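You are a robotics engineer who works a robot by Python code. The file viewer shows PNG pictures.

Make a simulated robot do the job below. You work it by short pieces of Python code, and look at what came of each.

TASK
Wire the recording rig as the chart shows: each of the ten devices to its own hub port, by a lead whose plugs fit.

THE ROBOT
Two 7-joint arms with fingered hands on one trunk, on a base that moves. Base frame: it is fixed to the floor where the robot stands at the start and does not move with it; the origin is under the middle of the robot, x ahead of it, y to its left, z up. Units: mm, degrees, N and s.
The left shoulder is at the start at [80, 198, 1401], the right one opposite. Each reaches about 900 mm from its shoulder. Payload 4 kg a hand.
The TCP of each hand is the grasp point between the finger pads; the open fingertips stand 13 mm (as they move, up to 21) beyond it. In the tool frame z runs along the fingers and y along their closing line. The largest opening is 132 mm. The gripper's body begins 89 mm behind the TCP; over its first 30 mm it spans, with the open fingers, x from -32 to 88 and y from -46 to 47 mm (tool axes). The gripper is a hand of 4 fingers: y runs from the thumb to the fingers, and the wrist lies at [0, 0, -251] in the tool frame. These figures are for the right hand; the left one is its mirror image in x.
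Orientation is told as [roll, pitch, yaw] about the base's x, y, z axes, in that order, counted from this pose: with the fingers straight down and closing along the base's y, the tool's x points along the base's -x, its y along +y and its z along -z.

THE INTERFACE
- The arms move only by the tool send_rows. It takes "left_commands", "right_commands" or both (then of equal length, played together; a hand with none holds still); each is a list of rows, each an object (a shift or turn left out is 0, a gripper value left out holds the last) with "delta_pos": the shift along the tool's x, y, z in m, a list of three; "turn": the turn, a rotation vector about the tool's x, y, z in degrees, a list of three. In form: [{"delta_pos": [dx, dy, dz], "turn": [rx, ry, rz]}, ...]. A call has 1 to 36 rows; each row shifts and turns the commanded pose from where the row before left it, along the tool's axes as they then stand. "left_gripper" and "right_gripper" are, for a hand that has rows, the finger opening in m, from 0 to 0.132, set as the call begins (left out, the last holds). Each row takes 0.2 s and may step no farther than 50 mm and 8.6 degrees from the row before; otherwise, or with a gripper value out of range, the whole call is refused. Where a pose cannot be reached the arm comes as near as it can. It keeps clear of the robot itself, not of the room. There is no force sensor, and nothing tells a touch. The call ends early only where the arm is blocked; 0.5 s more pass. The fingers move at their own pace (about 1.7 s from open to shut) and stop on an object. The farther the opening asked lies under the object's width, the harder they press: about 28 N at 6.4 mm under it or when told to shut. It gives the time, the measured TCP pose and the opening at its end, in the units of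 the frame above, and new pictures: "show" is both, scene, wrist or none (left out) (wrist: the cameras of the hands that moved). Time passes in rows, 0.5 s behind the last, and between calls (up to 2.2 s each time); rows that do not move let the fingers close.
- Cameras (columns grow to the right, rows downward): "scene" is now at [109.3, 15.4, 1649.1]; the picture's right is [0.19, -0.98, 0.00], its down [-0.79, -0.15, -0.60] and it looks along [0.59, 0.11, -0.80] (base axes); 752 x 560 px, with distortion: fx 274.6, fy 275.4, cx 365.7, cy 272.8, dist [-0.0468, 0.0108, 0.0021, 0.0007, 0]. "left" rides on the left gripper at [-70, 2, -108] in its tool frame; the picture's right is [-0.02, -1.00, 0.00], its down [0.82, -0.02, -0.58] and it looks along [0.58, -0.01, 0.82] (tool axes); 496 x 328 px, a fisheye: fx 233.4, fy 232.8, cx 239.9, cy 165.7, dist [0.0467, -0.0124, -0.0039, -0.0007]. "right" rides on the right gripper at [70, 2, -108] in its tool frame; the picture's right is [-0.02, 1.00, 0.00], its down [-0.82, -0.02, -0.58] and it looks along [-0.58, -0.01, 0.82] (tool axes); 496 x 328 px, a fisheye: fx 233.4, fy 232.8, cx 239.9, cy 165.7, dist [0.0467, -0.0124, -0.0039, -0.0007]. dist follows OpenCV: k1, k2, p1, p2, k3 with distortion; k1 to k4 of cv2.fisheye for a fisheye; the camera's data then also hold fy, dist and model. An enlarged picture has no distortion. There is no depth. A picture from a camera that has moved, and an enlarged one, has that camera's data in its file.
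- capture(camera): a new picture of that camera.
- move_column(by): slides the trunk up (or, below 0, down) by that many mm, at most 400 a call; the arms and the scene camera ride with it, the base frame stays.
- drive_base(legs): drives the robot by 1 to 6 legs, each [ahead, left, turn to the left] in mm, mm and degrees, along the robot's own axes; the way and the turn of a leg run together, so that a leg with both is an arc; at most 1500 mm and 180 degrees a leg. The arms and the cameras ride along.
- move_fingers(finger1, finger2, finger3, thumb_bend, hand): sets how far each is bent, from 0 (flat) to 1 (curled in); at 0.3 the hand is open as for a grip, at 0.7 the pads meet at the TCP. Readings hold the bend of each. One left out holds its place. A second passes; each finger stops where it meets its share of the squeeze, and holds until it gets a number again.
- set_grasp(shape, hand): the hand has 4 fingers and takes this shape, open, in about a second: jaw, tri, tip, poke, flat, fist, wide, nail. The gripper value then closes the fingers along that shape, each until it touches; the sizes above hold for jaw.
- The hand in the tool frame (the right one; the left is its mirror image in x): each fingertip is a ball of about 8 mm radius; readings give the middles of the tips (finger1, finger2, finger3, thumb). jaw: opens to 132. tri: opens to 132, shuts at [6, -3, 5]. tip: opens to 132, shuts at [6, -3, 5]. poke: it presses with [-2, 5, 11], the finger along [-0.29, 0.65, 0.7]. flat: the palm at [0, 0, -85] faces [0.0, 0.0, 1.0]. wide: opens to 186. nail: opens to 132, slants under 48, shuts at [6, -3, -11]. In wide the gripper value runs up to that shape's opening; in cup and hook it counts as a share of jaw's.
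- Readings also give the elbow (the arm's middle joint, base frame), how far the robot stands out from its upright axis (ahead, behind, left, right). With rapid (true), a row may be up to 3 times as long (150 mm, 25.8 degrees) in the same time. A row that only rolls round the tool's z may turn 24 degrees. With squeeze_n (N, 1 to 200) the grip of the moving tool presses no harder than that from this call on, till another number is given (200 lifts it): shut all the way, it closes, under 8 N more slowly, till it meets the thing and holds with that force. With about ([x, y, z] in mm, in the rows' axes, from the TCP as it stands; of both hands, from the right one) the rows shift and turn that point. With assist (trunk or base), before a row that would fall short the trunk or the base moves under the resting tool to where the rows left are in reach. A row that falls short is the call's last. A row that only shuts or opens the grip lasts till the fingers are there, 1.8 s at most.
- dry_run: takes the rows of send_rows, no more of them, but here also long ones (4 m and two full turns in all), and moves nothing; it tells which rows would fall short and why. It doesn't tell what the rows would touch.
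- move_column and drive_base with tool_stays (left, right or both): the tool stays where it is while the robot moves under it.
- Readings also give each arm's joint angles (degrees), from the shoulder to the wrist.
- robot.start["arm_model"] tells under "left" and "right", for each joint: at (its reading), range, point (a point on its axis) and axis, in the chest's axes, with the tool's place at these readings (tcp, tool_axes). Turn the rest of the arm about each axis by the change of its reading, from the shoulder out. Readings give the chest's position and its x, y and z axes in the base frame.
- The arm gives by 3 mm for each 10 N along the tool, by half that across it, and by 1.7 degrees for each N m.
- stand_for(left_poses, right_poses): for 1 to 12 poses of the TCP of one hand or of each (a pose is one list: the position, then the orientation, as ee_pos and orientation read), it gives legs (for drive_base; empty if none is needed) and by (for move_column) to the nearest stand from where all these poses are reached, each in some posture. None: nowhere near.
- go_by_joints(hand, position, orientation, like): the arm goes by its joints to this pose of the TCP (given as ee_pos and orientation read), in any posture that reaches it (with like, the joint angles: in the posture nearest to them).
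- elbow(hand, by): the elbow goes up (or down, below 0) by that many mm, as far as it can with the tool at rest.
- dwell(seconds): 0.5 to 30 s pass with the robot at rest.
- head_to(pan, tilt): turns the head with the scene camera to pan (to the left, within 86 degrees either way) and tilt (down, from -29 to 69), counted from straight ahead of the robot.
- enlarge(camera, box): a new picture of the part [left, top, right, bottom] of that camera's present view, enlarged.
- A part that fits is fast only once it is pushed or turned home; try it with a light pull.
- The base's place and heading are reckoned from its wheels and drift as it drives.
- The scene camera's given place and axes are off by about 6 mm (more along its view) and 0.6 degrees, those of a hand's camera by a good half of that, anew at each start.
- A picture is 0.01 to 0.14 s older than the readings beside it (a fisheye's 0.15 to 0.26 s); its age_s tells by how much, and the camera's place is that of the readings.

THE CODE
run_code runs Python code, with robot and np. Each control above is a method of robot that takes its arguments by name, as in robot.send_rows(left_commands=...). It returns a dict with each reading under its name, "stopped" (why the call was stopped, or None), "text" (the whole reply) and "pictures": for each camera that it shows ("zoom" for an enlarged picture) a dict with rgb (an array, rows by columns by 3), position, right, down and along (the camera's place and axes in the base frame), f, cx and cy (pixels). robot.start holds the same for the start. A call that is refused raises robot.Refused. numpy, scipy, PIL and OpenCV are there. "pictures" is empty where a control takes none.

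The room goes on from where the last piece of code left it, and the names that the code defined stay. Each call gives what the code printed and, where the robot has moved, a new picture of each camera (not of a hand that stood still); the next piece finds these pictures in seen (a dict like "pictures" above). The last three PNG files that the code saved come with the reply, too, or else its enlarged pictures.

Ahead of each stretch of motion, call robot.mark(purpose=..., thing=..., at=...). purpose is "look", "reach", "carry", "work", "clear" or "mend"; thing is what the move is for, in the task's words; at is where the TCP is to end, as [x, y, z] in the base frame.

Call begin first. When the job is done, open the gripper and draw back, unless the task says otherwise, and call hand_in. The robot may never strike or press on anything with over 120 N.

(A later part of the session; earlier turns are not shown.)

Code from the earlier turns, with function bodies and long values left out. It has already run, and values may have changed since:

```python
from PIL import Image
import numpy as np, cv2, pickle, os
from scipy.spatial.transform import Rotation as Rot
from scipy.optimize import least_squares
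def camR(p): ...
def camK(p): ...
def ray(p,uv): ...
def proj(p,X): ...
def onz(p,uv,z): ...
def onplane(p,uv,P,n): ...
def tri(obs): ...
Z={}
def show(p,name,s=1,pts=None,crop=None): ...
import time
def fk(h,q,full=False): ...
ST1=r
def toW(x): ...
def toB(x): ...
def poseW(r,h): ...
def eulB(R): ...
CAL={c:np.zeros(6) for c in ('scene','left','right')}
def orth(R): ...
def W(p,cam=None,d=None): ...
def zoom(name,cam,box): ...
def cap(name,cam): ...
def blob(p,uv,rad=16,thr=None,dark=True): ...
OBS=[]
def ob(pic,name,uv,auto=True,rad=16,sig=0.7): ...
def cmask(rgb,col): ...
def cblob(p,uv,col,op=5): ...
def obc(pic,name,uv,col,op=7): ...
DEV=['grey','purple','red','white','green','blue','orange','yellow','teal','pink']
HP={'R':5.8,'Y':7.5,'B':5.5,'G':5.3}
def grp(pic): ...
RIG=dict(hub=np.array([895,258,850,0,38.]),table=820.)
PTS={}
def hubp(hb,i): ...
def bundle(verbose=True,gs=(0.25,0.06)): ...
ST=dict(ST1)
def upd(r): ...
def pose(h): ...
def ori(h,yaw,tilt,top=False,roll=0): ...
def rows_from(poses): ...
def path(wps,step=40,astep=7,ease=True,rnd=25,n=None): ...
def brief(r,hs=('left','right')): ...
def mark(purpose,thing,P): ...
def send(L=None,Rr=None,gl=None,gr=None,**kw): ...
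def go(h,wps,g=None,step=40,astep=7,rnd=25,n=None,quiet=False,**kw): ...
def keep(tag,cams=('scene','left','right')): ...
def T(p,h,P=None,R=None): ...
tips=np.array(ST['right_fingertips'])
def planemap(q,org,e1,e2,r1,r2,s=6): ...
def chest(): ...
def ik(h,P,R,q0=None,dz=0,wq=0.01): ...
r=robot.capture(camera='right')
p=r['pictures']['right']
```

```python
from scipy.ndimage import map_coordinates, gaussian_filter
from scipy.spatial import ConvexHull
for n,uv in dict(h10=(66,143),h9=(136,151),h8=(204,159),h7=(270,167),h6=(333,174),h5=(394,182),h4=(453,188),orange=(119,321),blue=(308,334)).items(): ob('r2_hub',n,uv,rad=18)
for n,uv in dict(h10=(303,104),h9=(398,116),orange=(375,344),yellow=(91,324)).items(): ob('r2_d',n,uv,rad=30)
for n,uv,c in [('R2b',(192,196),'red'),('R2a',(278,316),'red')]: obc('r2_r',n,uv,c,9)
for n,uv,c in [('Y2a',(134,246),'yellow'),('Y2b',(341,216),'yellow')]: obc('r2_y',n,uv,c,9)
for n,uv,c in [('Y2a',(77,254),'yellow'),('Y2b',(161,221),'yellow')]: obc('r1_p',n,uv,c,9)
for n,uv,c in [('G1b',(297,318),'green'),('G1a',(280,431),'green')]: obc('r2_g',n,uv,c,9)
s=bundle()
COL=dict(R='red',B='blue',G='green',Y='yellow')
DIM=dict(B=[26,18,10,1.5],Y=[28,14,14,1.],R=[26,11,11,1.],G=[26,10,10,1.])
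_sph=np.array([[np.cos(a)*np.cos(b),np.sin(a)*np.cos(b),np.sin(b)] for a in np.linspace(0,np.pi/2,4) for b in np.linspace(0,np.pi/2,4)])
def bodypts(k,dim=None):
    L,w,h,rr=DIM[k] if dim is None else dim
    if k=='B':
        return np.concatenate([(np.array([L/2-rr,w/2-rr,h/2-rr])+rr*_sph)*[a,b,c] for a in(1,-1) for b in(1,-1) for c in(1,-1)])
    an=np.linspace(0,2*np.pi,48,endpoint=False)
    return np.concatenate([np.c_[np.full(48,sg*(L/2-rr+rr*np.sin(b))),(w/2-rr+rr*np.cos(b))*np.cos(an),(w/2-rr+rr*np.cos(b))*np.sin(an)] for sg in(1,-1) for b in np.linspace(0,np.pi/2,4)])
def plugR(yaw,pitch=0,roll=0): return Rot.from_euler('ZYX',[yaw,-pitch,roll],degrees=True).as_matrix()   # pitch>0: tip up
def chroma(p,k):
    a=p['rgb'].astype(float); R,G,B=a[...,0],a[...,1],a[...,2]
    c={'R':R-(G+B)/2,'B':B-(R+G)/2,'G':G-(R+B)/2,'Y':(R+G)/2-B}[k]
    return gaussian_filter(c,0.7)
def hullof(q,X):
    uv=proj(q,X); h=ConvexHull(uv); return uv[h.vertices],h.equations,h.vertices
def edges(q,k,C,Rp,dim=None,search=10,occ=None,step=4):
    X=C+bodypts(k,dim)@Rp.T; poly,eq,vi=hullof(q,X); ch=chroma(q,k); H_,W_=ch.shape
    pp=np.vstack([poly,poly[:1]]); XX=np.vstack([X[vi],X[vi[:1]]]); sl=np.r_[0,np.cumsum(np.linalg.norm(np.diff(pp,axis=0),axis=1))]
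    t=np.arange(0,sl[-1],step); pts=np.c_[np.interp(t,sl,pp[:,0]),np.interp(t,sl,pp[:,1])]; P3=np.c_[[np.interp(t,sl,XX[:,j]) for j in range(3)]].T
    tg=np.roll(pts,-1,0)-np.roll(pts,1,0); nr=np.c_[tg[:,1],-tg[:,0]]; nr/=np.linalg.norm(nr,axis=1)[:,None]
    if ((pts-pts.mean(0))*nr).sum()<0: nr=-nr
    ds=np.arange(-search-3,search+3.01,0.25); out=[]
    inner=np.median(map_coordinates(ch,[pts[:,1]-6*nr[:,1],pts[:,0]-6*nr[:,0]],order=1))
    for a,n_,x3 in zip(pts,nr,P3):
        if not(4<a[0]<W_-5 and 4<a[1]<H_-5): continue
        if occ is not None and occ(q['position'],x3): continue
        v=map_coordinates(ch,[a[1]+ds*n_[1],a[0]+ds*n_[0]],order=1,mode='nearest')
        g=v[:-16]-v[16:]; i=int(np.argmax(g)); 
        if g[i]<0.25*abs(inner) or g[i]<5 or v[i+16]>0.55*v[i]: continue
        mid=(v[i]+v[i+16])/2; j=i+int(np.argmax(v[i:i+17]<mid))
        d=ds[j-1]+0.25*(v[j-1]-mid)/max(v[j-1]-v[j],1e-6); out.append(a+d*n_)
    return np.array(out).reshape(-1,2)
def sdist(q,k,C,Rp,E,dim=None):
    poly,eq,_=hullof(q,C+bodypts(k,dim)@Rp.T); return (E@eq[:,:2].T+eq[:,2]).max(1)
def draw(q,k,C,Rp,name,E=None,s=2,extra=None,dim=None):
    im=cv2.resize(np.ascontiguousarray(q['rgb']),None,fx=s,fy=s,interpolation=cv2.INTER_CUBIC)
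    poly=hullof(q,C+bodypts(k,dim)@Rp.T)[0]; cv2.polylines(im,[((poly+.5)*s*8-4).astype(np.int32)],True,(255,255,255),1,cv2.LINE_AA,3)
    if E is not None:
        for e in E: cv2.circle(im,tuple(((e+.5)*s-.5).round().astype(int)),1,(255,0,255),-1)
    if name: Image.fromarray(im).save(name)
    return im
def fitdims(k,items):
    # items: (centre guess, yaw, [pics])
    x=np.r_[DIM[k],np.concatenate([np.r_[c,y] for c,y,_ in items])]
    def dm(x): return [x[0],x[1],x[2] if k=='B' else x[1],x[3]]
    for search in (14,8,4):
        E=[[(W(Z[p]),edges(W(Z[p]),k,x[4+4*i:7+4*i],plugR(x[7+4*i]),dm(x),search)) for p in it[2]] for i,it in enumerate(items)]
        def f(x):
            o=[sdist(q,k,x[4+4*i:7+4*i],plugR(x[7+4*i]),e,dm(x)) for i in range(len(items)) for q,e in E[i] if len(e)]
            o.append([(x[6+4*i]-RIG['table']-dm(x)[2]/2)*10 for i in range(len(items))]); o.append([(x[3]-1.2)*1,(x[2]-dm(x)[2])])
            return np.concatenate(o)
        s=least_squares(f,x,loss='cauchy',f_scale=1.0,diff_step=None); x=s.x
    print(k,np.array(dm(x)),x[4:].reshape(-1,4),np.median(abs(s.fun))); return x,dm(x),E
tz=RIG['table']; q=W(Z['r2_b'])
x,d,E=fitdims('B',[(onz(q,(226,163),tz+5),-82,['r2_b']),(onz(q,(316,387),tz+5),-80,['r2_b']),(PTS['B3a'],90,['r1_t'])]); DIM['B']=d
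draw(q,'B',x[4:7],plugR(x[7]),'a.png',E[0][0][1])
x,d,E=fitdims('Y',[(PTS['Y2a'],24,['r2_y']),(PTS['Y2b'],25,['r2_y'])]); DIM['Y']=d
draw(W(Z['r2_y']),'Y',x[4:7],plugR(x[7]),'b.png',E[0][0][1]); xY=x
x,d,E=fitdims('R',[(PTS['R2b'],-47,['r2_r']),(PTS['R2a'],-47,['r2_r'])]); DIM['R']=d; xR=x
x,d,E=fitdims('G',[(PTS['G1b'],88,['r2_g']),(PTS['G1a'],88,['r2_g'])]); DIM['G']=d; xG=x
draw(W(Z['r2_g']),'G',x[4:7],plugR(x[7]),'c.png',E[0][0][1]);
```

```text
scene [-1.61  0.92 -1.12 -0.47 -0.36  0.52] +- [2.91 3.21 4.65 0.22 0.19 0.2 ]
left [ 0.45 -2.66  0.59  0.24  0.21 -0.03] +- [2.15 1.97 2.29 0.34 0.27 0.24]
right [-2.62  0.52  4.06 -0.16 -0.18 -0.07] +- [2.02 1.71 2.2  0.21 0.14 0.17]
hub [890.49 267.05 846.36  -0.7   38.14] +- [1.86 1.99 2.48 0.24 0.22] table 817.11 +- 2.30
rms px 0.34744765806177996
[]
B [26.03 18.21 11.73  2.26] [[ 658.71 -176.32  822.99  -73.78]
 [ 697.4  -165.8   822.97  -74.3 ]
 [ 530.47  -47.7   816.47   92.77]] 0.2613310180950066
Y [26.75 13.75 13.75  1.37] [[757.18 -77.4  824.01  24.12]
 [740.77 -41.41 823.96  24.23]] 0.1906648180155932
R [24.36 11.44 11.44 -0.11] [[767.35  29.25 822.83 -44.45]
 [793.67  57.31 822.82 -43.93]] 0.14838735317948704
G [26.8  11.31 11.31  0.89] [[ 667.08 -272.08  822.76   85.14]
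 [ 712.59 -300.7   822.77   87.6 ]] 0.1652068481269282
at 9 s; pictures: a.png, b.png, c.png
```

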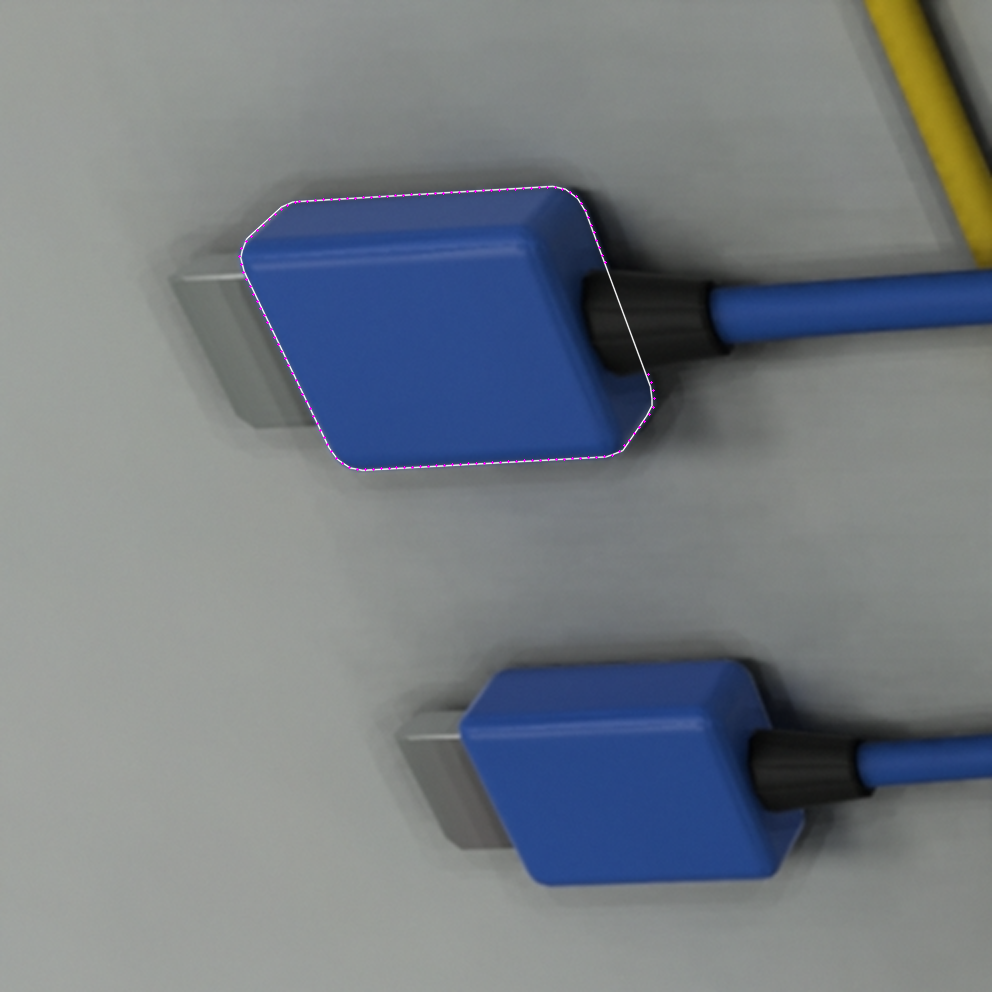

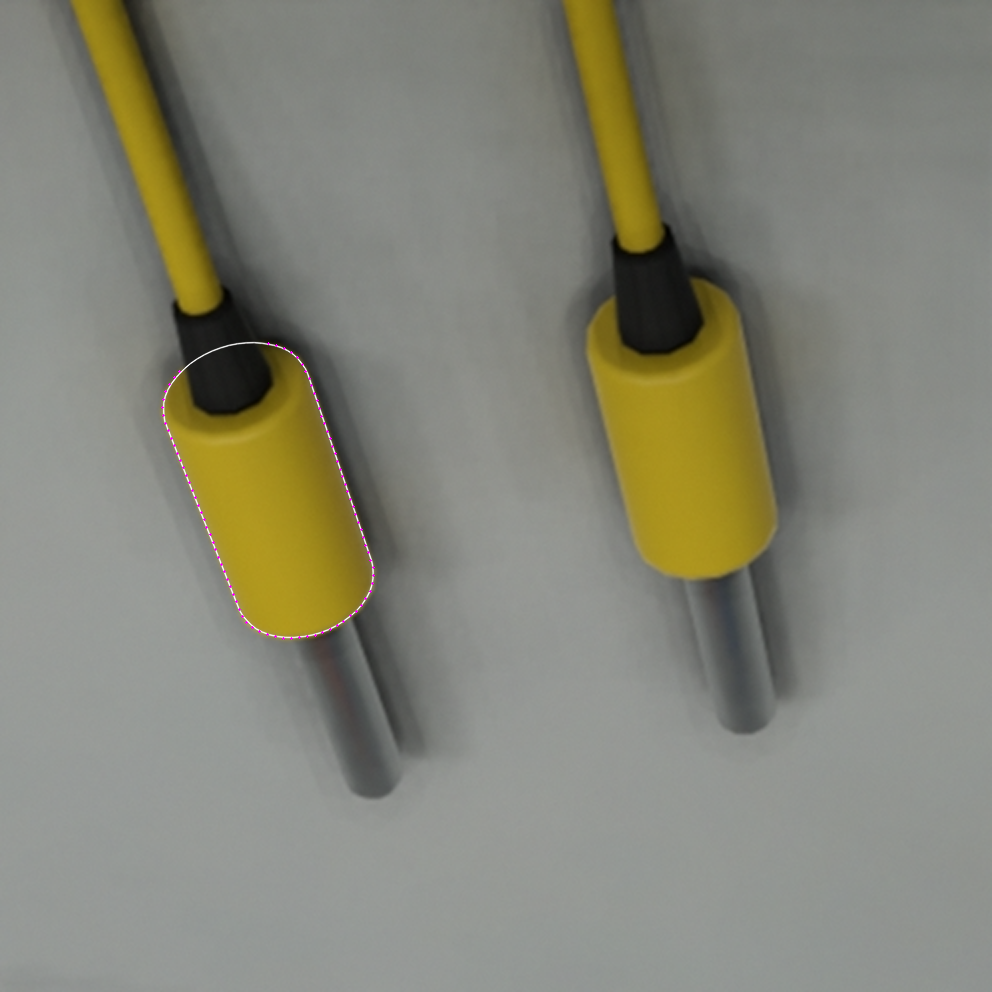

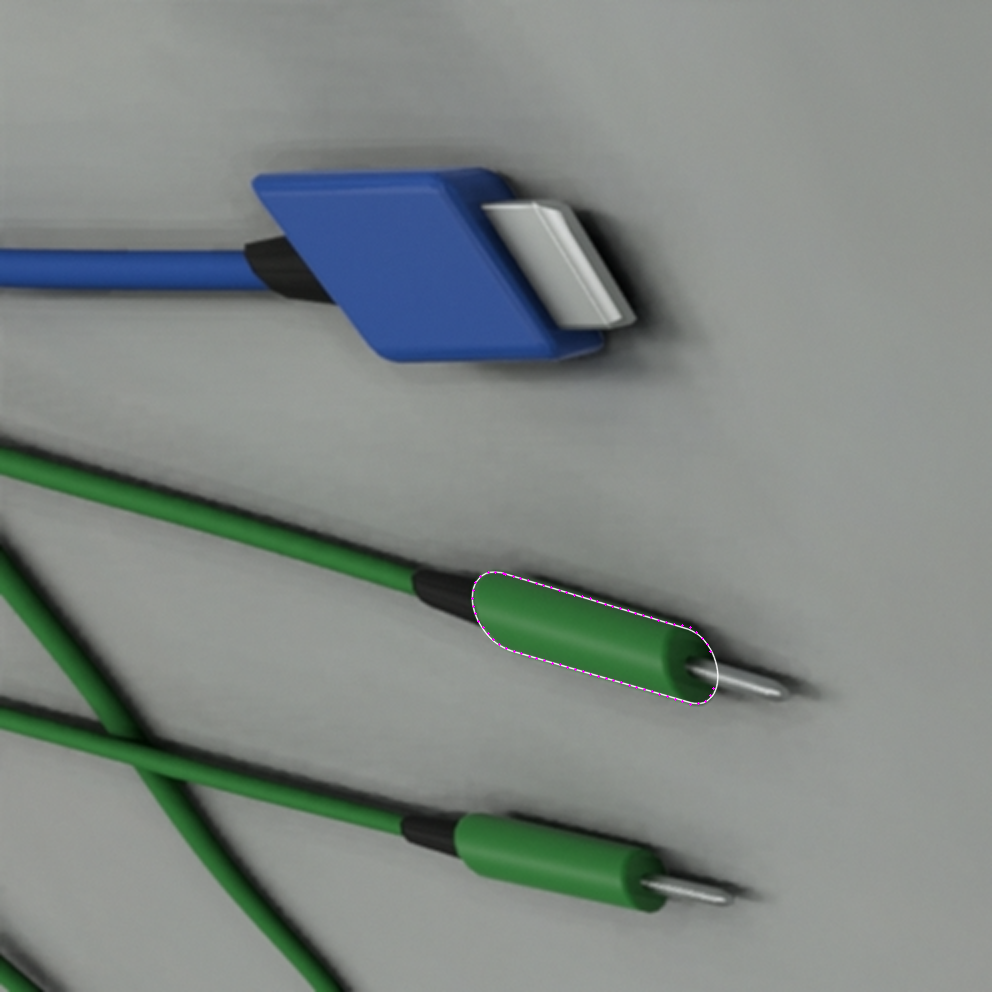

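```python
DIM=dict(B=[26,18,11,1.8],Y=[26.2,13.5,13.5,1.2],R=[26,11.1,11.1,1.],G=[26,11.1,11.1,1.])
HP.update(R=5.5,Y=6.75,B=5.5,G=5.5)
def ballring(q,c,r=8,n=60):
    v=c-q['position']; d=np.linalg.norm(v); v/=d; a=np.cross(v,[0.3,0.2,1]); a/=np.linalg.norm(a); b=np.cross(v,a)
    an=np.linspace(0,2*np.pi,n); rr=r*np.sqrt(1-(r/d)**2); return proj(q,c-v*r*r/d+rr*(np.cos(an)[:,None]*a+np.sin(an)[:,None]*b))
def drawtips(q,tips,s=2,gain=1.6):
    im=cv2.resize(np.clip(q['rgb']*gain,0,255).astype(np.uint8),None,fx=s,fy=s,interpolation=cv2.INTER_CUBIC)
    for c in tips:
        if (np.array(c)-q['position'])@q['along']>10: cv2.polylines(im,[((ballring(q,np.array(c,float))+.5)*s*8-4).astype(np.int32)],True,(255,0,255),1,cv2.LINE_AA,3)
    return im
zoom('r2_t1','right',[395,110,445,165]); zoom('r2_t4','right',[38,118,88,173])
tp=ST['right_fingertips']
a=drawtips(T(Z['r2_t1'],'right'),tp[:1],1); b=drawtips(T(Z['r2_t4'],'right'),tp[3:],1); c=drawtips(T(Z['r2_f'],'right'),tips,1)
Image.fromarray(np.hstack([a,b,c])).save('a.png')
```

```text
at 9 s; pictures: a.png
```

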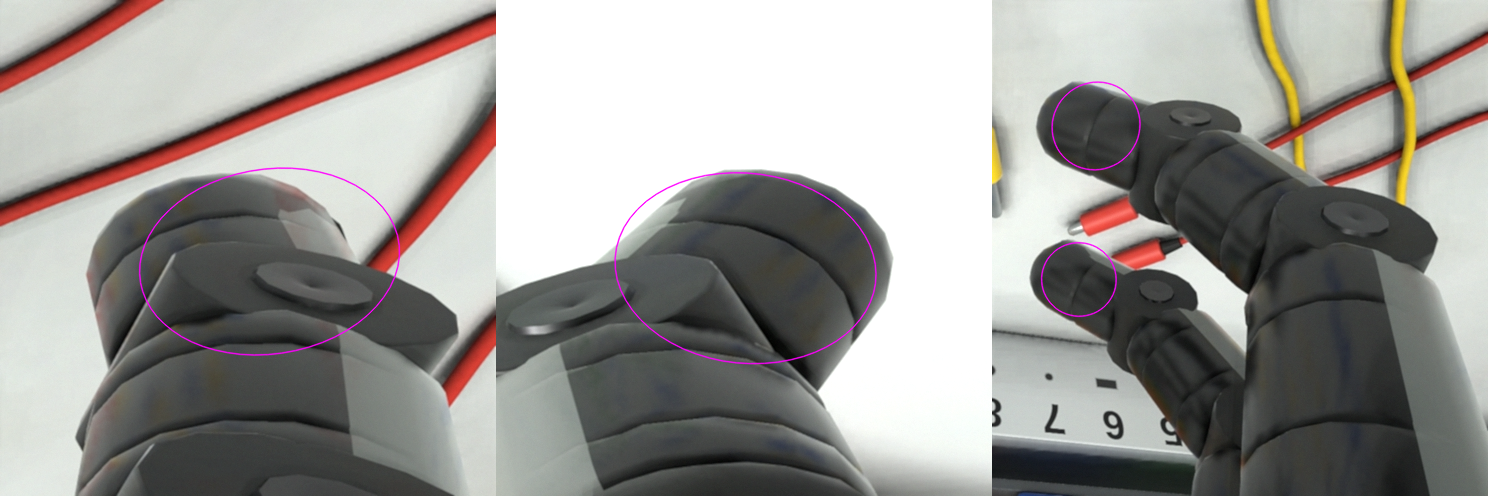

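```python
TOBS=[]
def tob(pic,h,c,uvs,pr=None):
    P,R=pose(h) if pr is None else pr
    for uv in uvs: TOBS.append((pic,h,P,R,np.array(c,float),uv))
tob('r2_t1','right',tp[0],[(87,270),(125,203),(225,174)]); tob('r2_t4','right',tp[3],[(395,262),(355,203),(260,170)])
tob('r2_f','right',tips[0],[(45,124),(85,82),(72,164)]); tob('r2_f','right',tips[1],[(38,275),(72,240),(60,310)])
def bundle(verbose=True,gs=(0.25,0.06)):
    names=sorted({o[1] for o in OBS if not(o[1][0]=='h' and o[1][1:].isdigit())})
    groups=sorted({grp(o[0]) for o in OBS}); cams=['scene','left','right']
    x0=[CAL[c] for c in cams]+[RIG['hub'],[RIG['table']]]
    for n in names:
        if n not in PTS:
            o=[o for o in OBS if o[1]==n][0]; PTS[n]=onz(W(Z[o[0]]),o[2],936 if n in DEV else 825)
        x0.append(PTS[n])
    x0.append(np.concatenate([RIG.get('gerr',{}).get(g,np.zeros(6)) for g in groups])); x0=np.concatenate(x0); k0=24; k1=k0+3*len(names)
    bypic={}
    for o in OBS: bypic.setdefault(o[0],[]).append(o)
    TR=[]
    for pic,h,P,R,c,uv in TOBS:
        q=T(dict(Z[pic]),h,P,R) ; q0=W(Z[pic],d=np.zeros(6)); o,d=ray(q0,uv); Rc=camR(q0)
        TR.append((cams.index(h),Rc@(P+R@c-o),Rc@d))
    def res(x,det=False):
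        hb=x[18:23]; tz=x[23]; P={n:x[k0+3*i:k0+3*i+3] for i,n in enumerate(names)}
        for i in range(1,11): P['h%d'%i]=hubp(hb,i)
        out=[];D=[]
        for pic,oo in bypic.items():
            p=Z[pic]; ci=cams.index(p['cam']); gi=groups.index(grp(pic))
            q=W(p,d=x[6*ci:6*ci+6]+x[k1+6*gi:k1+6*gi+6])
            e=proj(q,[P[o[1]] for o in oo]).reshape(-1,2)-np.array([o[2] for o in oo])
            out.append((e/np.array([o[3] for o in oo])[:,None]).ravel())
            if det: D+=[(pic,o[1],ee) for o,ee in zip(oo,e)]
        RM=[Rot.from_rotvec(np.radians(x[6*i+3:6*i+6])).as_matrix() for i in range(3)]
        tr=np.array([np.linalg.norm(np.cross(c-x[6*ci:6*ci+3],RM[ci]@d))-8.1 for ci,c,d in TR])
        if det: return D,tr
        out.append(tr/0.6)
        out+=[x[0:6]/[4,4,7,.6,.6,.6],x[6:12]/[2.5,2.5,4,.35,.35,.35],x[12:18]/[2.5,2.5,4,.35,.35,.35]]
        out.append(x[k1:]/np.tile([gs[0]]*3+[gs[1]]*3,len(groups)))
        out.append([(P[n][2]-tz-HP[n[0]])/0.6 for n in names if n[0] in HP])
        dv=[n for n in names if n in DEV]; a=np.radians(hb[3])
        dz=np.array([P[n][2] for n in dv]); du=np.array([P[n][0]*np.cos(a)+P[n][1]*np.sin(a) for n in dv])
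        out+=[(dz-dz.mean())/0.3,(du-du.mean())/0.3]
        return np.concatenate([np.ravel(o) for o in out])
    s=least_squares(res,x0,loss='soft_l1',f_scale=2.0,x_scale='jac',max_nfev=25); x=s.x
    sd=np.sqrt(np.diag(np.linalg.pinv(s.jac.T@s.jac)))
    for i,c in enumerate(cams): CAL[c]=x[6*i:6*i+6].copy()
    RIG['hub']=x[18:23].copy(); RIG['table']=x[23]
    for i,n in enumerate(names): PTS[n]=x[k0+3*i:k0+3*i+3].copy()
    for i in range(1,11): PTS['h%d'%i]=hubp(RIG['hub'],i)
    RIG['gerr']={g:x[k1+6*i:k1+6*i+6] for i,g in enumerate(groups)}
    if verbose:
        for i,c in enumerate(cams): print(c,CAL[c],'+-',sd[6*i:6*i+6])
        print('hub',RIG['hub'],'+-',sd[18:23],'table %.2f +- %.2f'%(x[23],sd[23]))
        D,tr=res(x,True); print('rms px',np.sqrt(np.mean([d[2]@d[2] for d in D])),'tips',tr); print([(d[0],d[1],d[2].round(1)) for d in D if np.linalg.norm(d[2])>2.5])
    return s
t0=time.time(); s=bundle(); print(time.time()-t0)
print({g:v for g,v in RIG['gerr'].items()})
zoom('l1_t1','left',[85,100,145,200]); zoom('l1_t4','left',[335,105,395,205])
tl=ST['left_fingertips']
a=drawtips(T(Z['l1_t1'],'left',*poseW(ST1,'left')),tl[:2],2); b=drawtips(T(Z['l1_t4'],'left',*poseW(ST1,'left')),tl[2:],2)
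Image.fromarray(np.hstack([a,b])).save('a.png')
print(Z['l1_t1']['position'],Z['l1']['position'],ST['left_ee_pos'],ST1['left_ee_pos'])
```

```text
scene [-3.7   0.18 -3.4  -0.53 -0.3   0.6 ] +- [2.71 3.08 2.5  0.21 0.18 0.15]
left [-0.34 -0.99 -0.09  0.13  0.2   0.01] +- [1.92 1.63 1.83 0.32 0.25 0.22]
right [-0.69  1.15  0.93 -0.11 -0.24 -0.01] +- [0.42 0.47 0.54 0.19 0.12 0.12]
hub [888.55 267.85 848.98  -0.79  38.1 ] +- [1.6  1.48 1.49 0.19 0.16] table 819.90 +- 1.22
rms px 0.373140636458914 tips [ 0.17 -0.06 -0.58  0.36  0.2   0.23  0.48  0.22 -0.28  0.25 -0.03  0.26]
[]
2.9477427005767822
{'l1': array([-0.  , -0.01, -0.  ,  0.  ,  0.01,  0.  ]), 'r1': array([-0.12, -0.31, -0.02,  0.08, -0.01, -0.  ]), 'r2': array([ 0.04,  0.31,  0.1 , -0.09, -0.  ,  0.02]), 's1': array([-0.01,  0.  , -0.  , -0.  , -0.  ,  0.01])}
[ 722.1  576.7 1094.2] [ 722.   576.8 1094.2] [654.9, 561.6, 986.2] [654.8, 561.6, 986.2]
at 9 s; pictures: a.png
```

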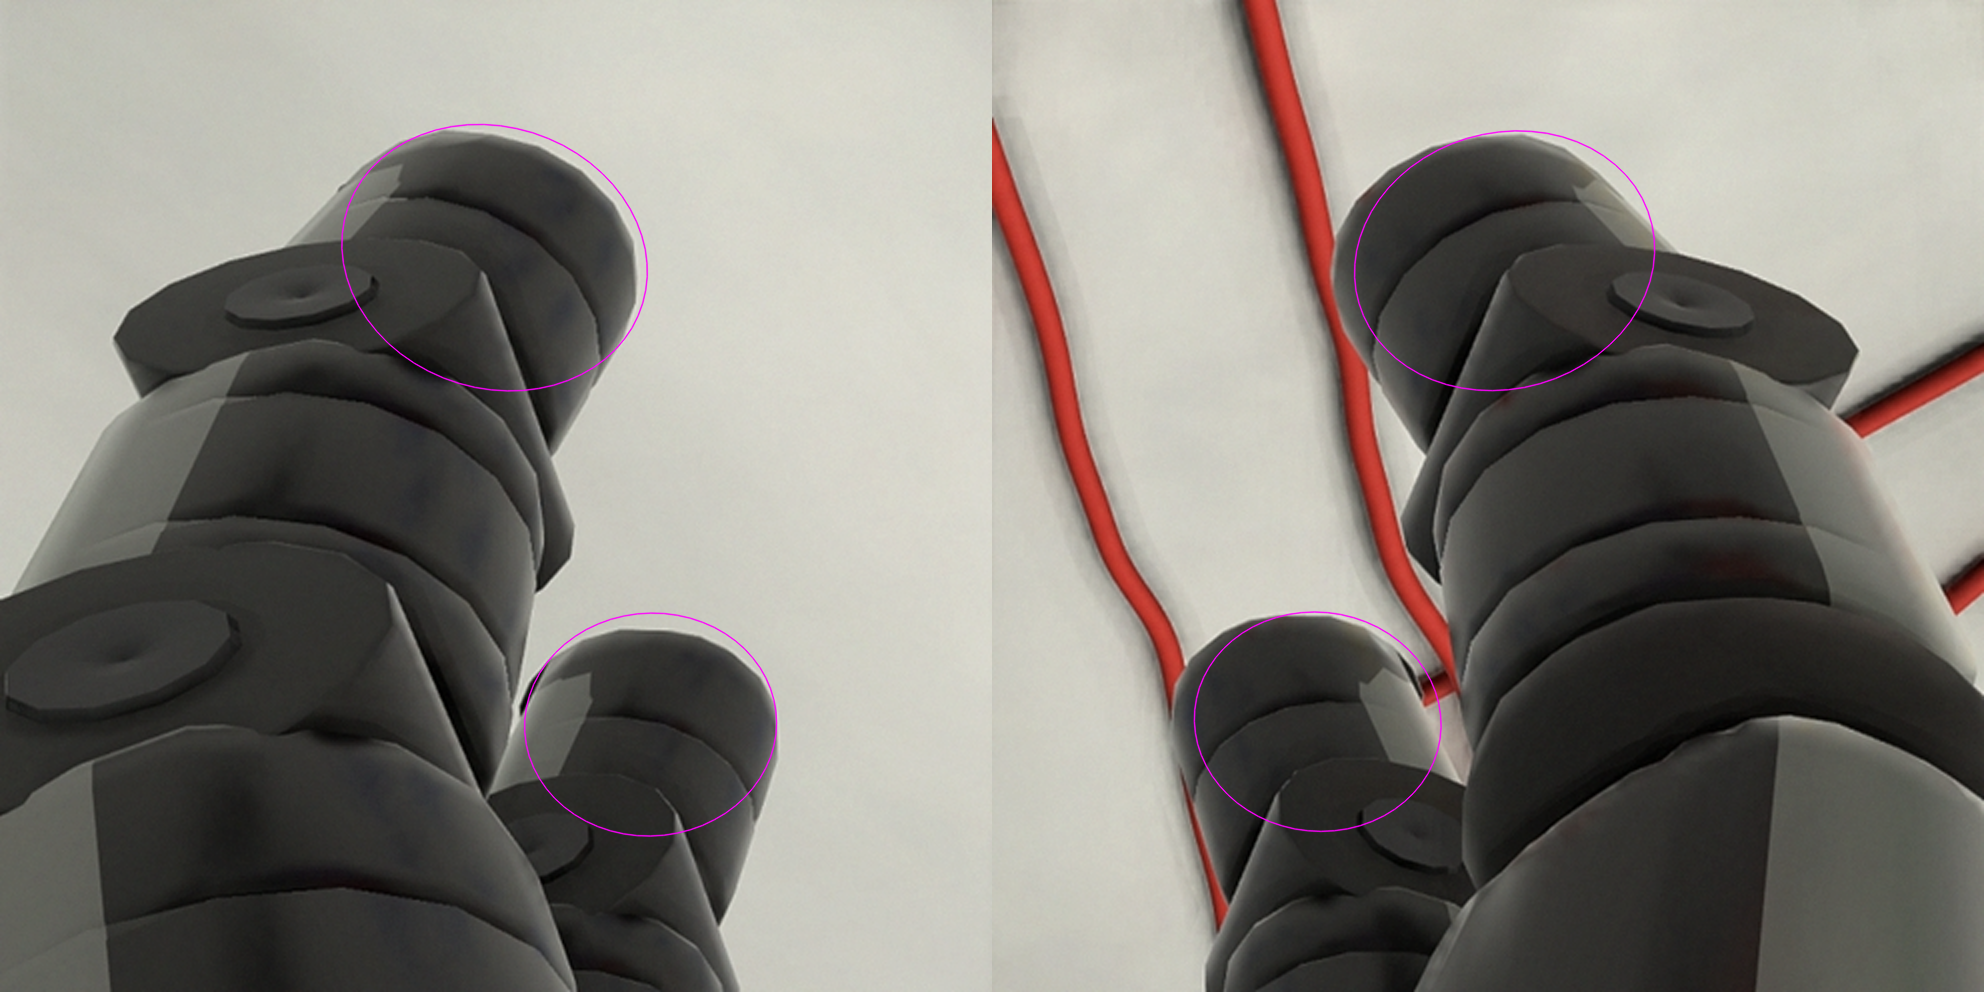

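```python
pl=poseW(ST1,'left')
tob('l1_t1','left',tl[0],[(318,135),(295,92),(222,65)],pl); tob('l1_t1','left',tl[1],[(388,368),(372,331),(328,314)],pl)
tob('l1_t4','left',tl[3],[(171,135),(195,92),(262,67)],pl); tob('l1_t4','left',tl[2],[(89,362),(108,324),(155,307)],pl)
s=bundle()
PINCH=dict(right=np.array([-18,0,5.]),left=np.array([18,0,5.]))
def at(h,pinch,yaw,tilt=15,roll=0):
    R=ori(h,yaw,tilt,roll=roll); return np.array(pinch,float)-R@PINCH[h],R
def pinchpos(h):
    P,R=pose(h); return P+R@PINCH[h]
def hd(yaw): return np.array([np.cos(np.radians(yaw)),np.sin(np.radians(yaw)),0])
def bend(y): return float(0.7-(y-8)/165)
def fit_table(k,pic,C,yaw,searches=(14,7,3),occ=None,out=None):
    q=W(Z[pic]); z=RIG['table']+HP[k]; x=np.array([C[0],C[1],yaw,z])
    for se in searches:
        E=edges(q,k,np.r_[x[:2],x[3]],plugR(x[2]),search=se,occ=occ)
        s=least_squares(lambda x:np.r_[sdist(q,k,np.r_[x[:2],x[3]],plugR(x[2]),E),(x[3]-z)*30],x,loss='cauchy',f_scale=1.0) if 0 else least_squares(lambda x:np.r_[sdist(q,k,np.r_[x[:2],z],plugR(x[2]),E),x[3]-z],x,loss='cauchy',f_scale=1.0); x=s.x
    if out: draw(q,k,np.r_[x[:2],z],plugR(x[2]),out,E)
    print('plug',k,x[:2],'yaw %.1f'%x[2],'n',len(E),'med res %.2f'%np.median(abs(s.fun))); return np.r_[x[:2],z],x[2]
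Cp,yw=fit_table('Y','r2_y',PTS['Y2b'],24)
G=Cp-5*hd(yw); G[2]=RIG['table']+8.5
tgtR=at('right',G+[0,0,24]-4*hd(yw),yw); tgtL=at('left',[700,290,930],10)
PL,RL=pose('left'); mid=((PL+tgtL[0])/2, Rot.from_euler('z',-85,degrees=True).as_matrix()@Rot.from_euler('z',0).as_matrix()@RL)
mid=(mid[0],Rot.from_euler('y',-7,degrees=True).as_matrix()@mid[1])
rowsL=rows_from(path([pose('left'),mid,tgtL],astep=7.8)); rowsR=rows_from(path([pose('right'),tgtR],step=25))
print(len(rowsL),len(rowsR)); z0=dict(delta_pos=[0,0,0],turn=[0,0,0])
print(robot.dry_run(left_commands=rowsL,right_commands=rowsR+[z0]*(len(rowsL)-len(rowsR)))['text'])
```

```text
scene [-3.8   0.46 -2.42 -0.51 -0.26  0.68] +- [2.47 3.04 1.45 0.21 0.16 0.13]
left [ 0.6  -1.71 -0.66  0.04  0.17  0.1 ] +- [0.68 0.72 0.54 0.28 0.2  0.15]
right [-0.58  1.08  0.92 -0.15 -0.3   0.05] +- [0.4  0.46 0.52 0.19 0.09 0.1 ]
hub [888.61 266.91 849.55  -0.89  38.04] +- [0.92 0.7  1.2  0.15 0.09] table 820.40 +- 0.85
rms px 0.36835552636751734 tips [ 0.23 -0.11 -0.7   0.32  0.24  0.34  0.46  0.18 -0.25  0.29 -0.07  0.32 -0.09 -0.12  0.38  0.46  0.04 -0.58 -0.01 -0.21  0.22  0.49  0.1   0.06]
[]
plug Y [737.78 -40.54] yaw 24.0 n 90 med res 0.59
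24 7
every row is in reach
left fingertips at the last pose, as now bent (base frame): [[624.0, 336.0, 922.0], [657.0, 349.0, 931.0], [604.0, 487.0, 931.0], [571.0, 475.0, 922.0]]
right fingertips at the last pose, as now bent (base frame): [[635.0, 155.0, 859.0], [700.0, 133.0, 848.0], [751.0, 61.0, 848.0], [750.0, -7.0, 861.0]]
at 9 s; pictures: scene
```

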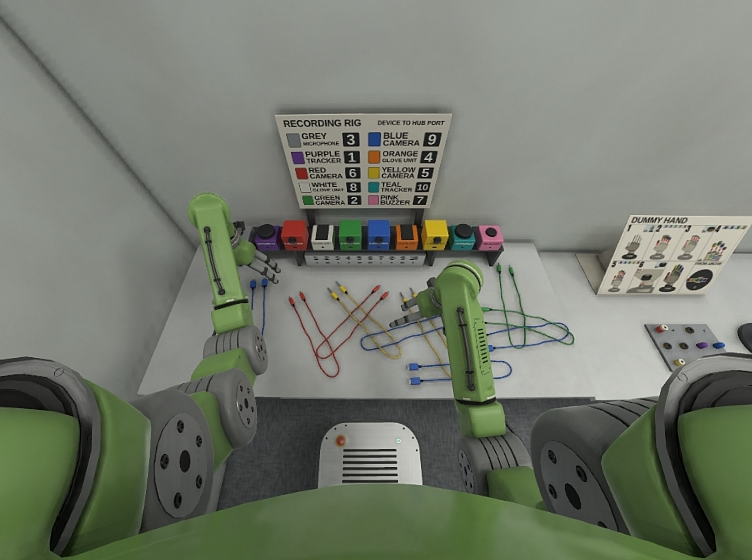

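```python
mark('reach','plug of a yellow lead',tgtR[0])
r=upd(robot.move_fingers(finger2=bend(18),finger3=bend(18),hand='right')); brief(r,['right'])
r=send(L=rowsL,Rr=rowsR); brief(r)
print(pose('right')[0]-tgtR[0],pose('left')[0]-tgtL[0])
```

```text
t 10.1 stopped None
right P [650.69 -70.55 950.8 ] tilt 14.8 w 184.5 q [-5.0, -31.9, 50.8, 93.6, 44.2, -121.0, -57.7]
   tips [[18.3, 100.5, -11.2], [-18.1, 20.0, 4.5], [-18.4, -19.5, 5.2], [18.1, -99.4, -13.0]] bend [0.04, 0.63, 0.63, 0.0]
t 16.1 stopped None
left P [680.08 287.62 929.8 ] tilt 14.8 w 132.0 q [-1.3, 0.7, -2.5, 119.0, 42.7, -128.5, -33.5]
   tips [[-18.3, 73.7, 5.2], [17.5, 74.1, 5.1], [17.9, -74.8, 4.9], [-18.5, -74.7, 5.4]] bend [0.3, 0.3, 0.3, 0.3]
right P [713.37 -51.56 853.5 ] tilt 14.9 w 184.5 q [-5.7, -13.6, 34.4, 75.9, 35.1, -99.2, -78.3]
   tips [[18.3, 100.5, -11.2], [-18.1, 20.0, 4.5], [-18.4, -19.5, 5.2], [18.1, -99.4, -13.0]] bend [0.04, 0.63, 0.63, 0.0]
[0.88 0.24 0.43] [-1.53  0.86 -0.37]
at 16 s; pictures: scene, right, left
```

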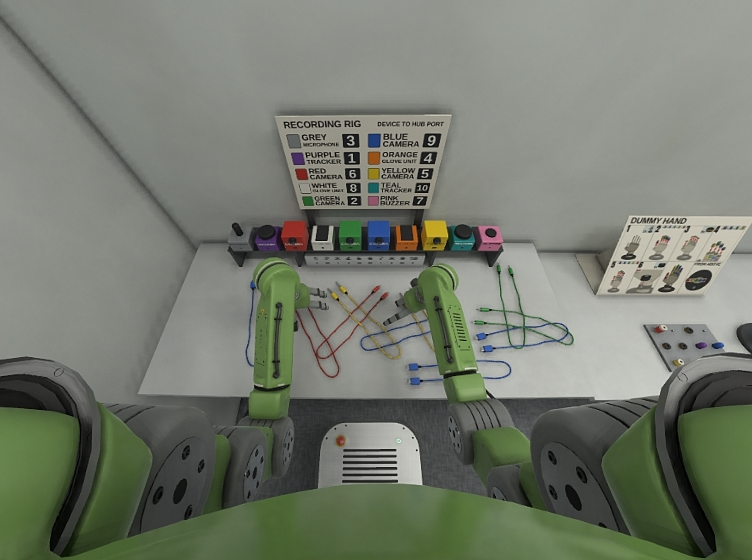

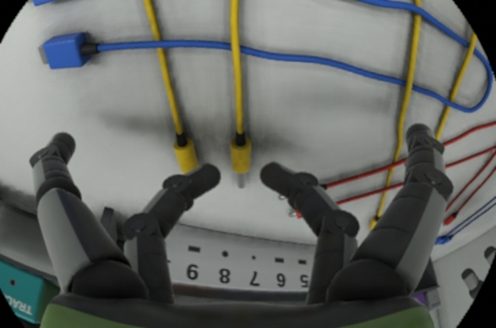

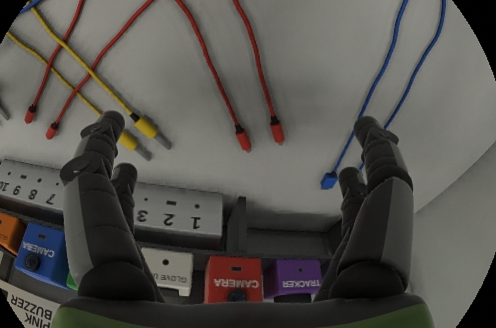

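```python
KIND=dict(h1='R',h2='B',h3='G',h4='Y',h5='B',h6='B',h7='G',h8='Y',h9='B',h10='R',grey='G',purple='R',red='B',white='Y',green='B',blue='B',orange='Y',yellow='B',teal='R',pink='G')
def rigaxes():
    a=np.radians(RIG['hub'][3]); return np.array([np.cos(a),np.sin(a),0]),np.array([-np.sin(a),np.cos(a),0]),np.array([0,0,1.])
if 'grey' not in PTS: PTS['grey']=PTS['purple']+(PTS['purple']-PTS['pink'])/8
PSZ={}
def findport(q,name,X=None,s=8,dbg=False):
    n_,l_,u_=rigaxes(); X=PTS[name] if X is None else X
    im=planemap(q,X,-l_,-u_,(-13,13),(-9,9),s).astype(float); g=gaussian_filter(im.max(2),1.0)
    if (im.sum(2)==0).mean()>0.02: return None
    bg=np.percentile(g,70); cen=g[4*s:14*s,8*s:18*s]; lo=np.percentile(cen,3)
    if lo>0.75*bg: return None
    n,lab,st,ce=cv2.connectedComponentsWithStats((g<(bg+lo)/2).astype(np.uint8))
    best=None
    for i in range(1,n):
        x,y,w,h,a=st[i]
        if x==0 or y==0 or x+w>=g.shape[1] or y+h>=g.shape[0] or a<6*s*s: continue
        if best is None or a>st[best][4]: best=i
    if best is None: return None
    m=(lab==best).astype(np.uint8); c=max(cv2.findContours(m,cv2.RETR_EXTERNAL,cv2.CHAIN_APPROX_NONE)[0],key=len); M=cv2.moments(cv2.convexHull(c))
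    cx,cy=M['m10']/M['m00']/s-13,M['m01']/M['m00']/s-9; w,h=st[best][2]/s,st[best][3]/s
    return X-l_*cx-u_*cy,(w,h),(cx,cy)
def zoomat(name,cam,X,half=41,full=None):
    full=full or W(cap('_f'+cam,cam)); uv=proj(full,X); H_,W_=full['rgb'].shape[:2]
    hx,hy=(half,half) if cam!='scene' else (half*1.52,half*1.13)
    if not(3<uv[0]<W_-3 and 3<uv[1]<H_-3): return None
    x0=np.clip(uv[0]-hx,0,W_-2*hx); y0=np.clip(uv[1]-hy,0,H_-2*hy)
    return zoom(name,cam,[x0,y0,x0+2*hx,y0+2*hy])
EXP=dict(B=(13.6,6.1),Y=(8,8),R=(7,7),G=(5,5))
def autoports(tag,cam,names,add=True,tol=1.0,half=30):
    full=W(cap('_f'+cam,cam)); out={}
    for n in names:
        v=PTS[n]-full['position']
        if v@full['along']/np.linalg.norm(v)<0.5: continue
        nm='%s%s_%s'%(cam[0],tag,n); p=zoomat(nm,cam,PTS[n],half if cam!='scene' else 41,full)
        if p is None: continue
        q=W(p); f=findport(q,n)
        ok=f is not None and abs(f[1][0]-EXP[KIND[n]][0])<tol and abs(f[1][1]-EXP[KIND[n]][1])<tol*1.3
        if f is not None: print(' ',cam,n,'size %.1f %.1f off %.2f %.2f'%(f[1]+f[2]),'' if ok else 'REJECTED')
        if ok:
            out[n]=f[0]
            if add: OBS.append((nm,n,proj(q,f[0]),1.0 if cam!='scene' else 0.7))
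        else: del Z[nm]
    return out
keep(3)
HUB=['h%d'%i for i in range(1,11)]
for c in ('right','left','scene'): autoports(3,c,HUB+DEV)
zoomat('r3_p','right',Cp); Cp2,yw2=fit_table('Y','r3_p',Cp,yw,out='a.png')
```

```text
right h5 size 13.5 5.9 off -0.79 -1.47 
  right h6 size 13.5 5.9 off -0.80 -1.52 
  right h7 size 4.9 4.6 off -0.93 -1.56 
  right h8 size 7.8 7.6 off -0.92 -1.59 
  right h9 size 13.5 5.8 off -0.91 -1.55 
  right grey size 5.6 4.5 off -0.16 -1.03 
  left h1 size 7.0 6.9 off -0.25 1.99 
  left h2 size 13.6 6.0 off 0.16 1.70 
  left h3 size 4.9 4.8 off 0.70 1.64 
  left h7 size 4.9 4.8 off 2.46 0.99 
  left h8 size 7.9 7.8 off 2.85 0.79 
  left h9 size 13.6 6.0 off 3.15 0.57 
  left h10 size 6.9 6.9 off 3.64 0.41 
  left purple size 6.9 6.6 off -1.98 1.52 
  left red size 13.6 6.0 off -1.11 1.07 
  left white size 8.0 8.0 off -0.24 0.68 
  left blue size 13.5 5.9 off 1.43 -0.14 
  scene h1 size 7.0 6.6 off -0.21 -0.17 
  scene h2 size 13.6 6.0 off -0.00 -0.28 
  scene h3 size 4.9 4.6 off -0.13 -0.34 
  scene h4 size 7.6 7.5 off -0.27 -0.04 
  scene h5 size 13.8 5.9 off 0.00 -0.45 
  scene h6 size 13.6 5.9 off -0.08 -0.40 
  scene h7 size 4.8 4.5 off -0.05 -0.08 
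  scene h8 size 7.8 7.5 off -0.08 -0.09 
  scene h9 size 13.6 6.0 off -0.11 -0.15 
  scene h10 size 6.9 6.5 off 0.11 -0.29 
  scene grey size 4.5 4.2 off -0.22 -0.19 
  scene purple size 6.4 6.0 off -0.23 -0.02 
  scene red size 13.4 5.5 off -0.13 -0.06 
  scene white size 8.1 7.9 off -0.14 -0.02 
  scene green size 13.2 5.2 off -0.06 -0.18 
  scene blue size 13.5 5.5 off -0.08 -0.19 
  scene orange size 7.6 7.4 off -0.09 -0.15 
  scene yellow size 13.8 6.0 off 0.08 0.07 
  scene teal size 6.4 6.2 off -0.12 -0.06 
  scene pink size 4.8 4.5 off -0.08 -0.22 
plug Y [740.73 -38.42] yaw 23.2 n 128 med res 0.91
at 16 s; pictures: a.png
```

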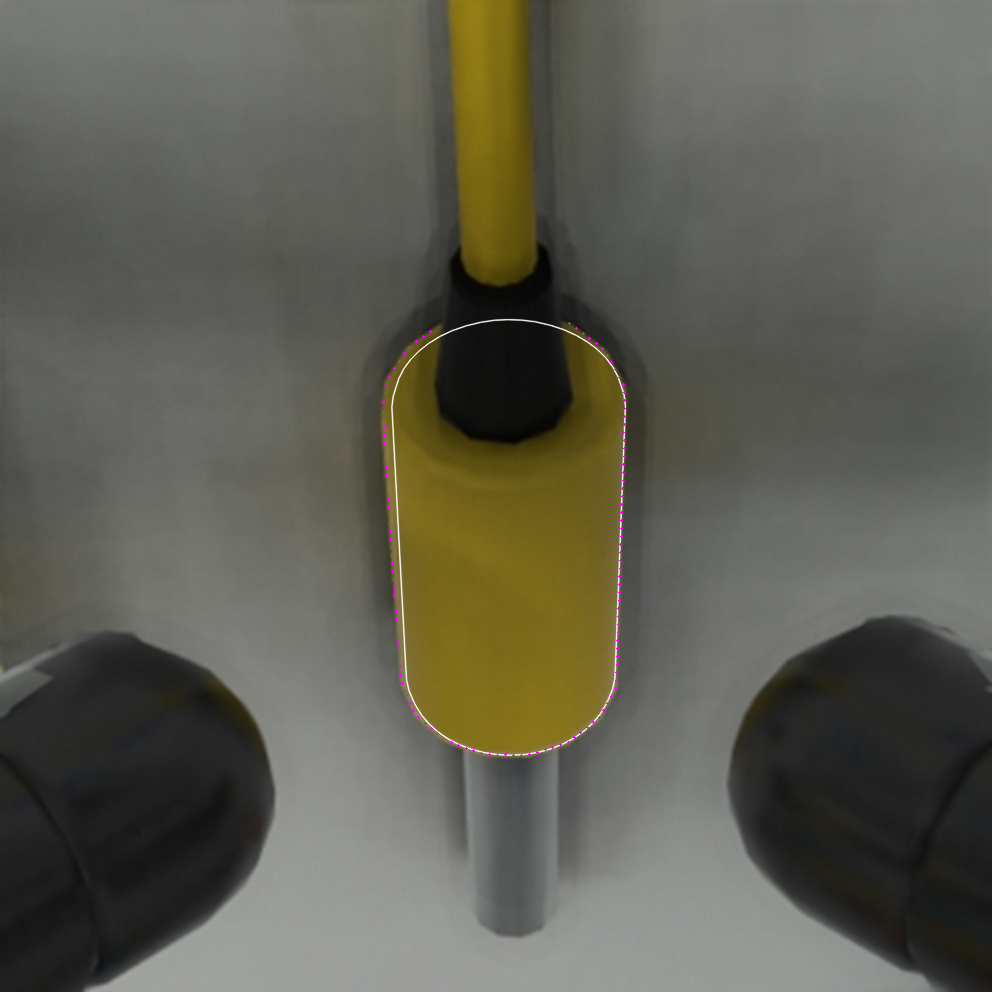

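```python
OBS=[o for o in OBS if o[0]!='r3_grey']
def plugobs(tag,cam,name,yaw,C=None,half=36,sig=1.0,out=None):
    "free 3D silhouette fit; its projected centre becomes an observation"
    k=name[0]; C=PTS[name] if C is None else C; nm='%s%s_%s'%(cam[0],tag,name); q=W(zoomat(nm,cam,C,half))
    x=np.r_[C,yaw]
    for se in (22,10,4):
        E=edges(q,k,x[:3],plugR(x[3]),search=se)
        s=least_squares(lambda x:np.r_[sdist(q,k,x[:3],plugR(x[3]),E),(x[:3]-C)*0.02],x,loss='soft_l1' if se>20 else 'cauchy'); x=s.x
    print(nm,x,'n',len(E),'res %.2f'%np.median(abs(s.fun)),'dist %.1f'%np.linalg.norm(x[:3]-q['position']))
    if out: draw(q,k,x[:3],plugR(x[3]),out,E)
    if np.median(abs(s.fun))<0.6: OBS.append((nm,name,proj(q,x[:3]),sig))
    return x
plugobs(3,'right','Y2b',24,out='a.png')
plugobs(3,'left','R1a',20,out='b.png'); plugobs(3,'left','R1b',22); plugobs(3,'left','Y1a',38); plugobs(3,'left','R2a',-44); plugobs(3,'left','R2b',-44)
s=bundle(); print(RIG['gerr']); print(PTS['Y2b'])
for n in DEV: print(n,PTS[n])
```

```text
r3_Y2b [737.49 -40.01 830.11  23.63] n 152 res 0.77 dist 163.6
l3_R1a [733.66 339.53 836.59  29.51] n 92 res 0.23 dist 245.8
l3_R1b [753.06 307.54 836.04  29.66] n 91 res 0.24 dist 251.6
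l3_Y1a [758.89 199.77 831.22  42.51] n 101 res 0.22 dist 265.1
l3_R2a [778.9   68.02 835.38 -42.64] n 47 res 0.26 dist 334.2
l3_R2b [753.49  41.47 835.72 -42.76] n 42 res 0.22 dist 337.1
scene [-3.17  2.33 -1.99 -0.41 -0.36  0.43] +- [1.87 2.6  1.1  0.17 0.12 0.09]
left [-0.45 -2.24  0.33 -0.4   0.44  0.07] +- [0.35 0.48 0.41 0.14 0.09 0.08]
right [-0.76  0.54  0.81 -0.33 -0.16 -0.19] +- [0.37 0.37 0.48 0.13 0.08 0.08]
hub [886.44 267.81 851.16  -0.59  37.97] +- [0.51 0.41 0.64 0.1  0.05] table 821.02 +- 0.52
rms px 0.4994517398092701 tips [ 0.02  0.22 -0.03  0.44  0.18  0.11  0.45  0.44 -0.51  0.08  0.1   0.07  0.15 -0.42 -0.46  0.71 -0.12 -1.16  0.77  0.05 -0.39  1.08  0.2  -0.47]
[]
{'l1': array([-0.08,  0.2 , -0.02, -0.04,  0.01, -0.01]), 'l3': array([-0.14,  0.22,  0.22, -0.02, -0.03,  0.  ]), 'r1': array([-0.08, -0.38, -0.02,  0.07, -0.04, -0.02]), 'r2': array([ 0.14,  0.39,  0.03, -0.16,  0.05, -0.01]), 'r3': array([-0.08, -0.25,  0.04,  0.06, -0.01,  0.02]), 's1': array([-0.01,  0.01, -0.02, -0.  , -0.  , -0.  ]), 's3': array([ 0.  , -0.  ,  0.02, -0.  ,  0.  ,  0.01])}
[739.02 -39.55 827.51]
grey [888.69 510.67 939.04]
purple [887.71 418.59 939.04]
red [886.78 326.71 939.09]
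white [885.83 234.84 939.05]
green [884.88 142.89 939.01]
blue [884.    50.97 939.  ]
orange [883.05 -40.93 939.01]
yellow [ 882.08 -132.88  939.01]
teal [ 881.13 -224.9   939.03]
pink [ 880.2  -316.95  939.05]
at 16 s; pictures: a.png, b.png
```

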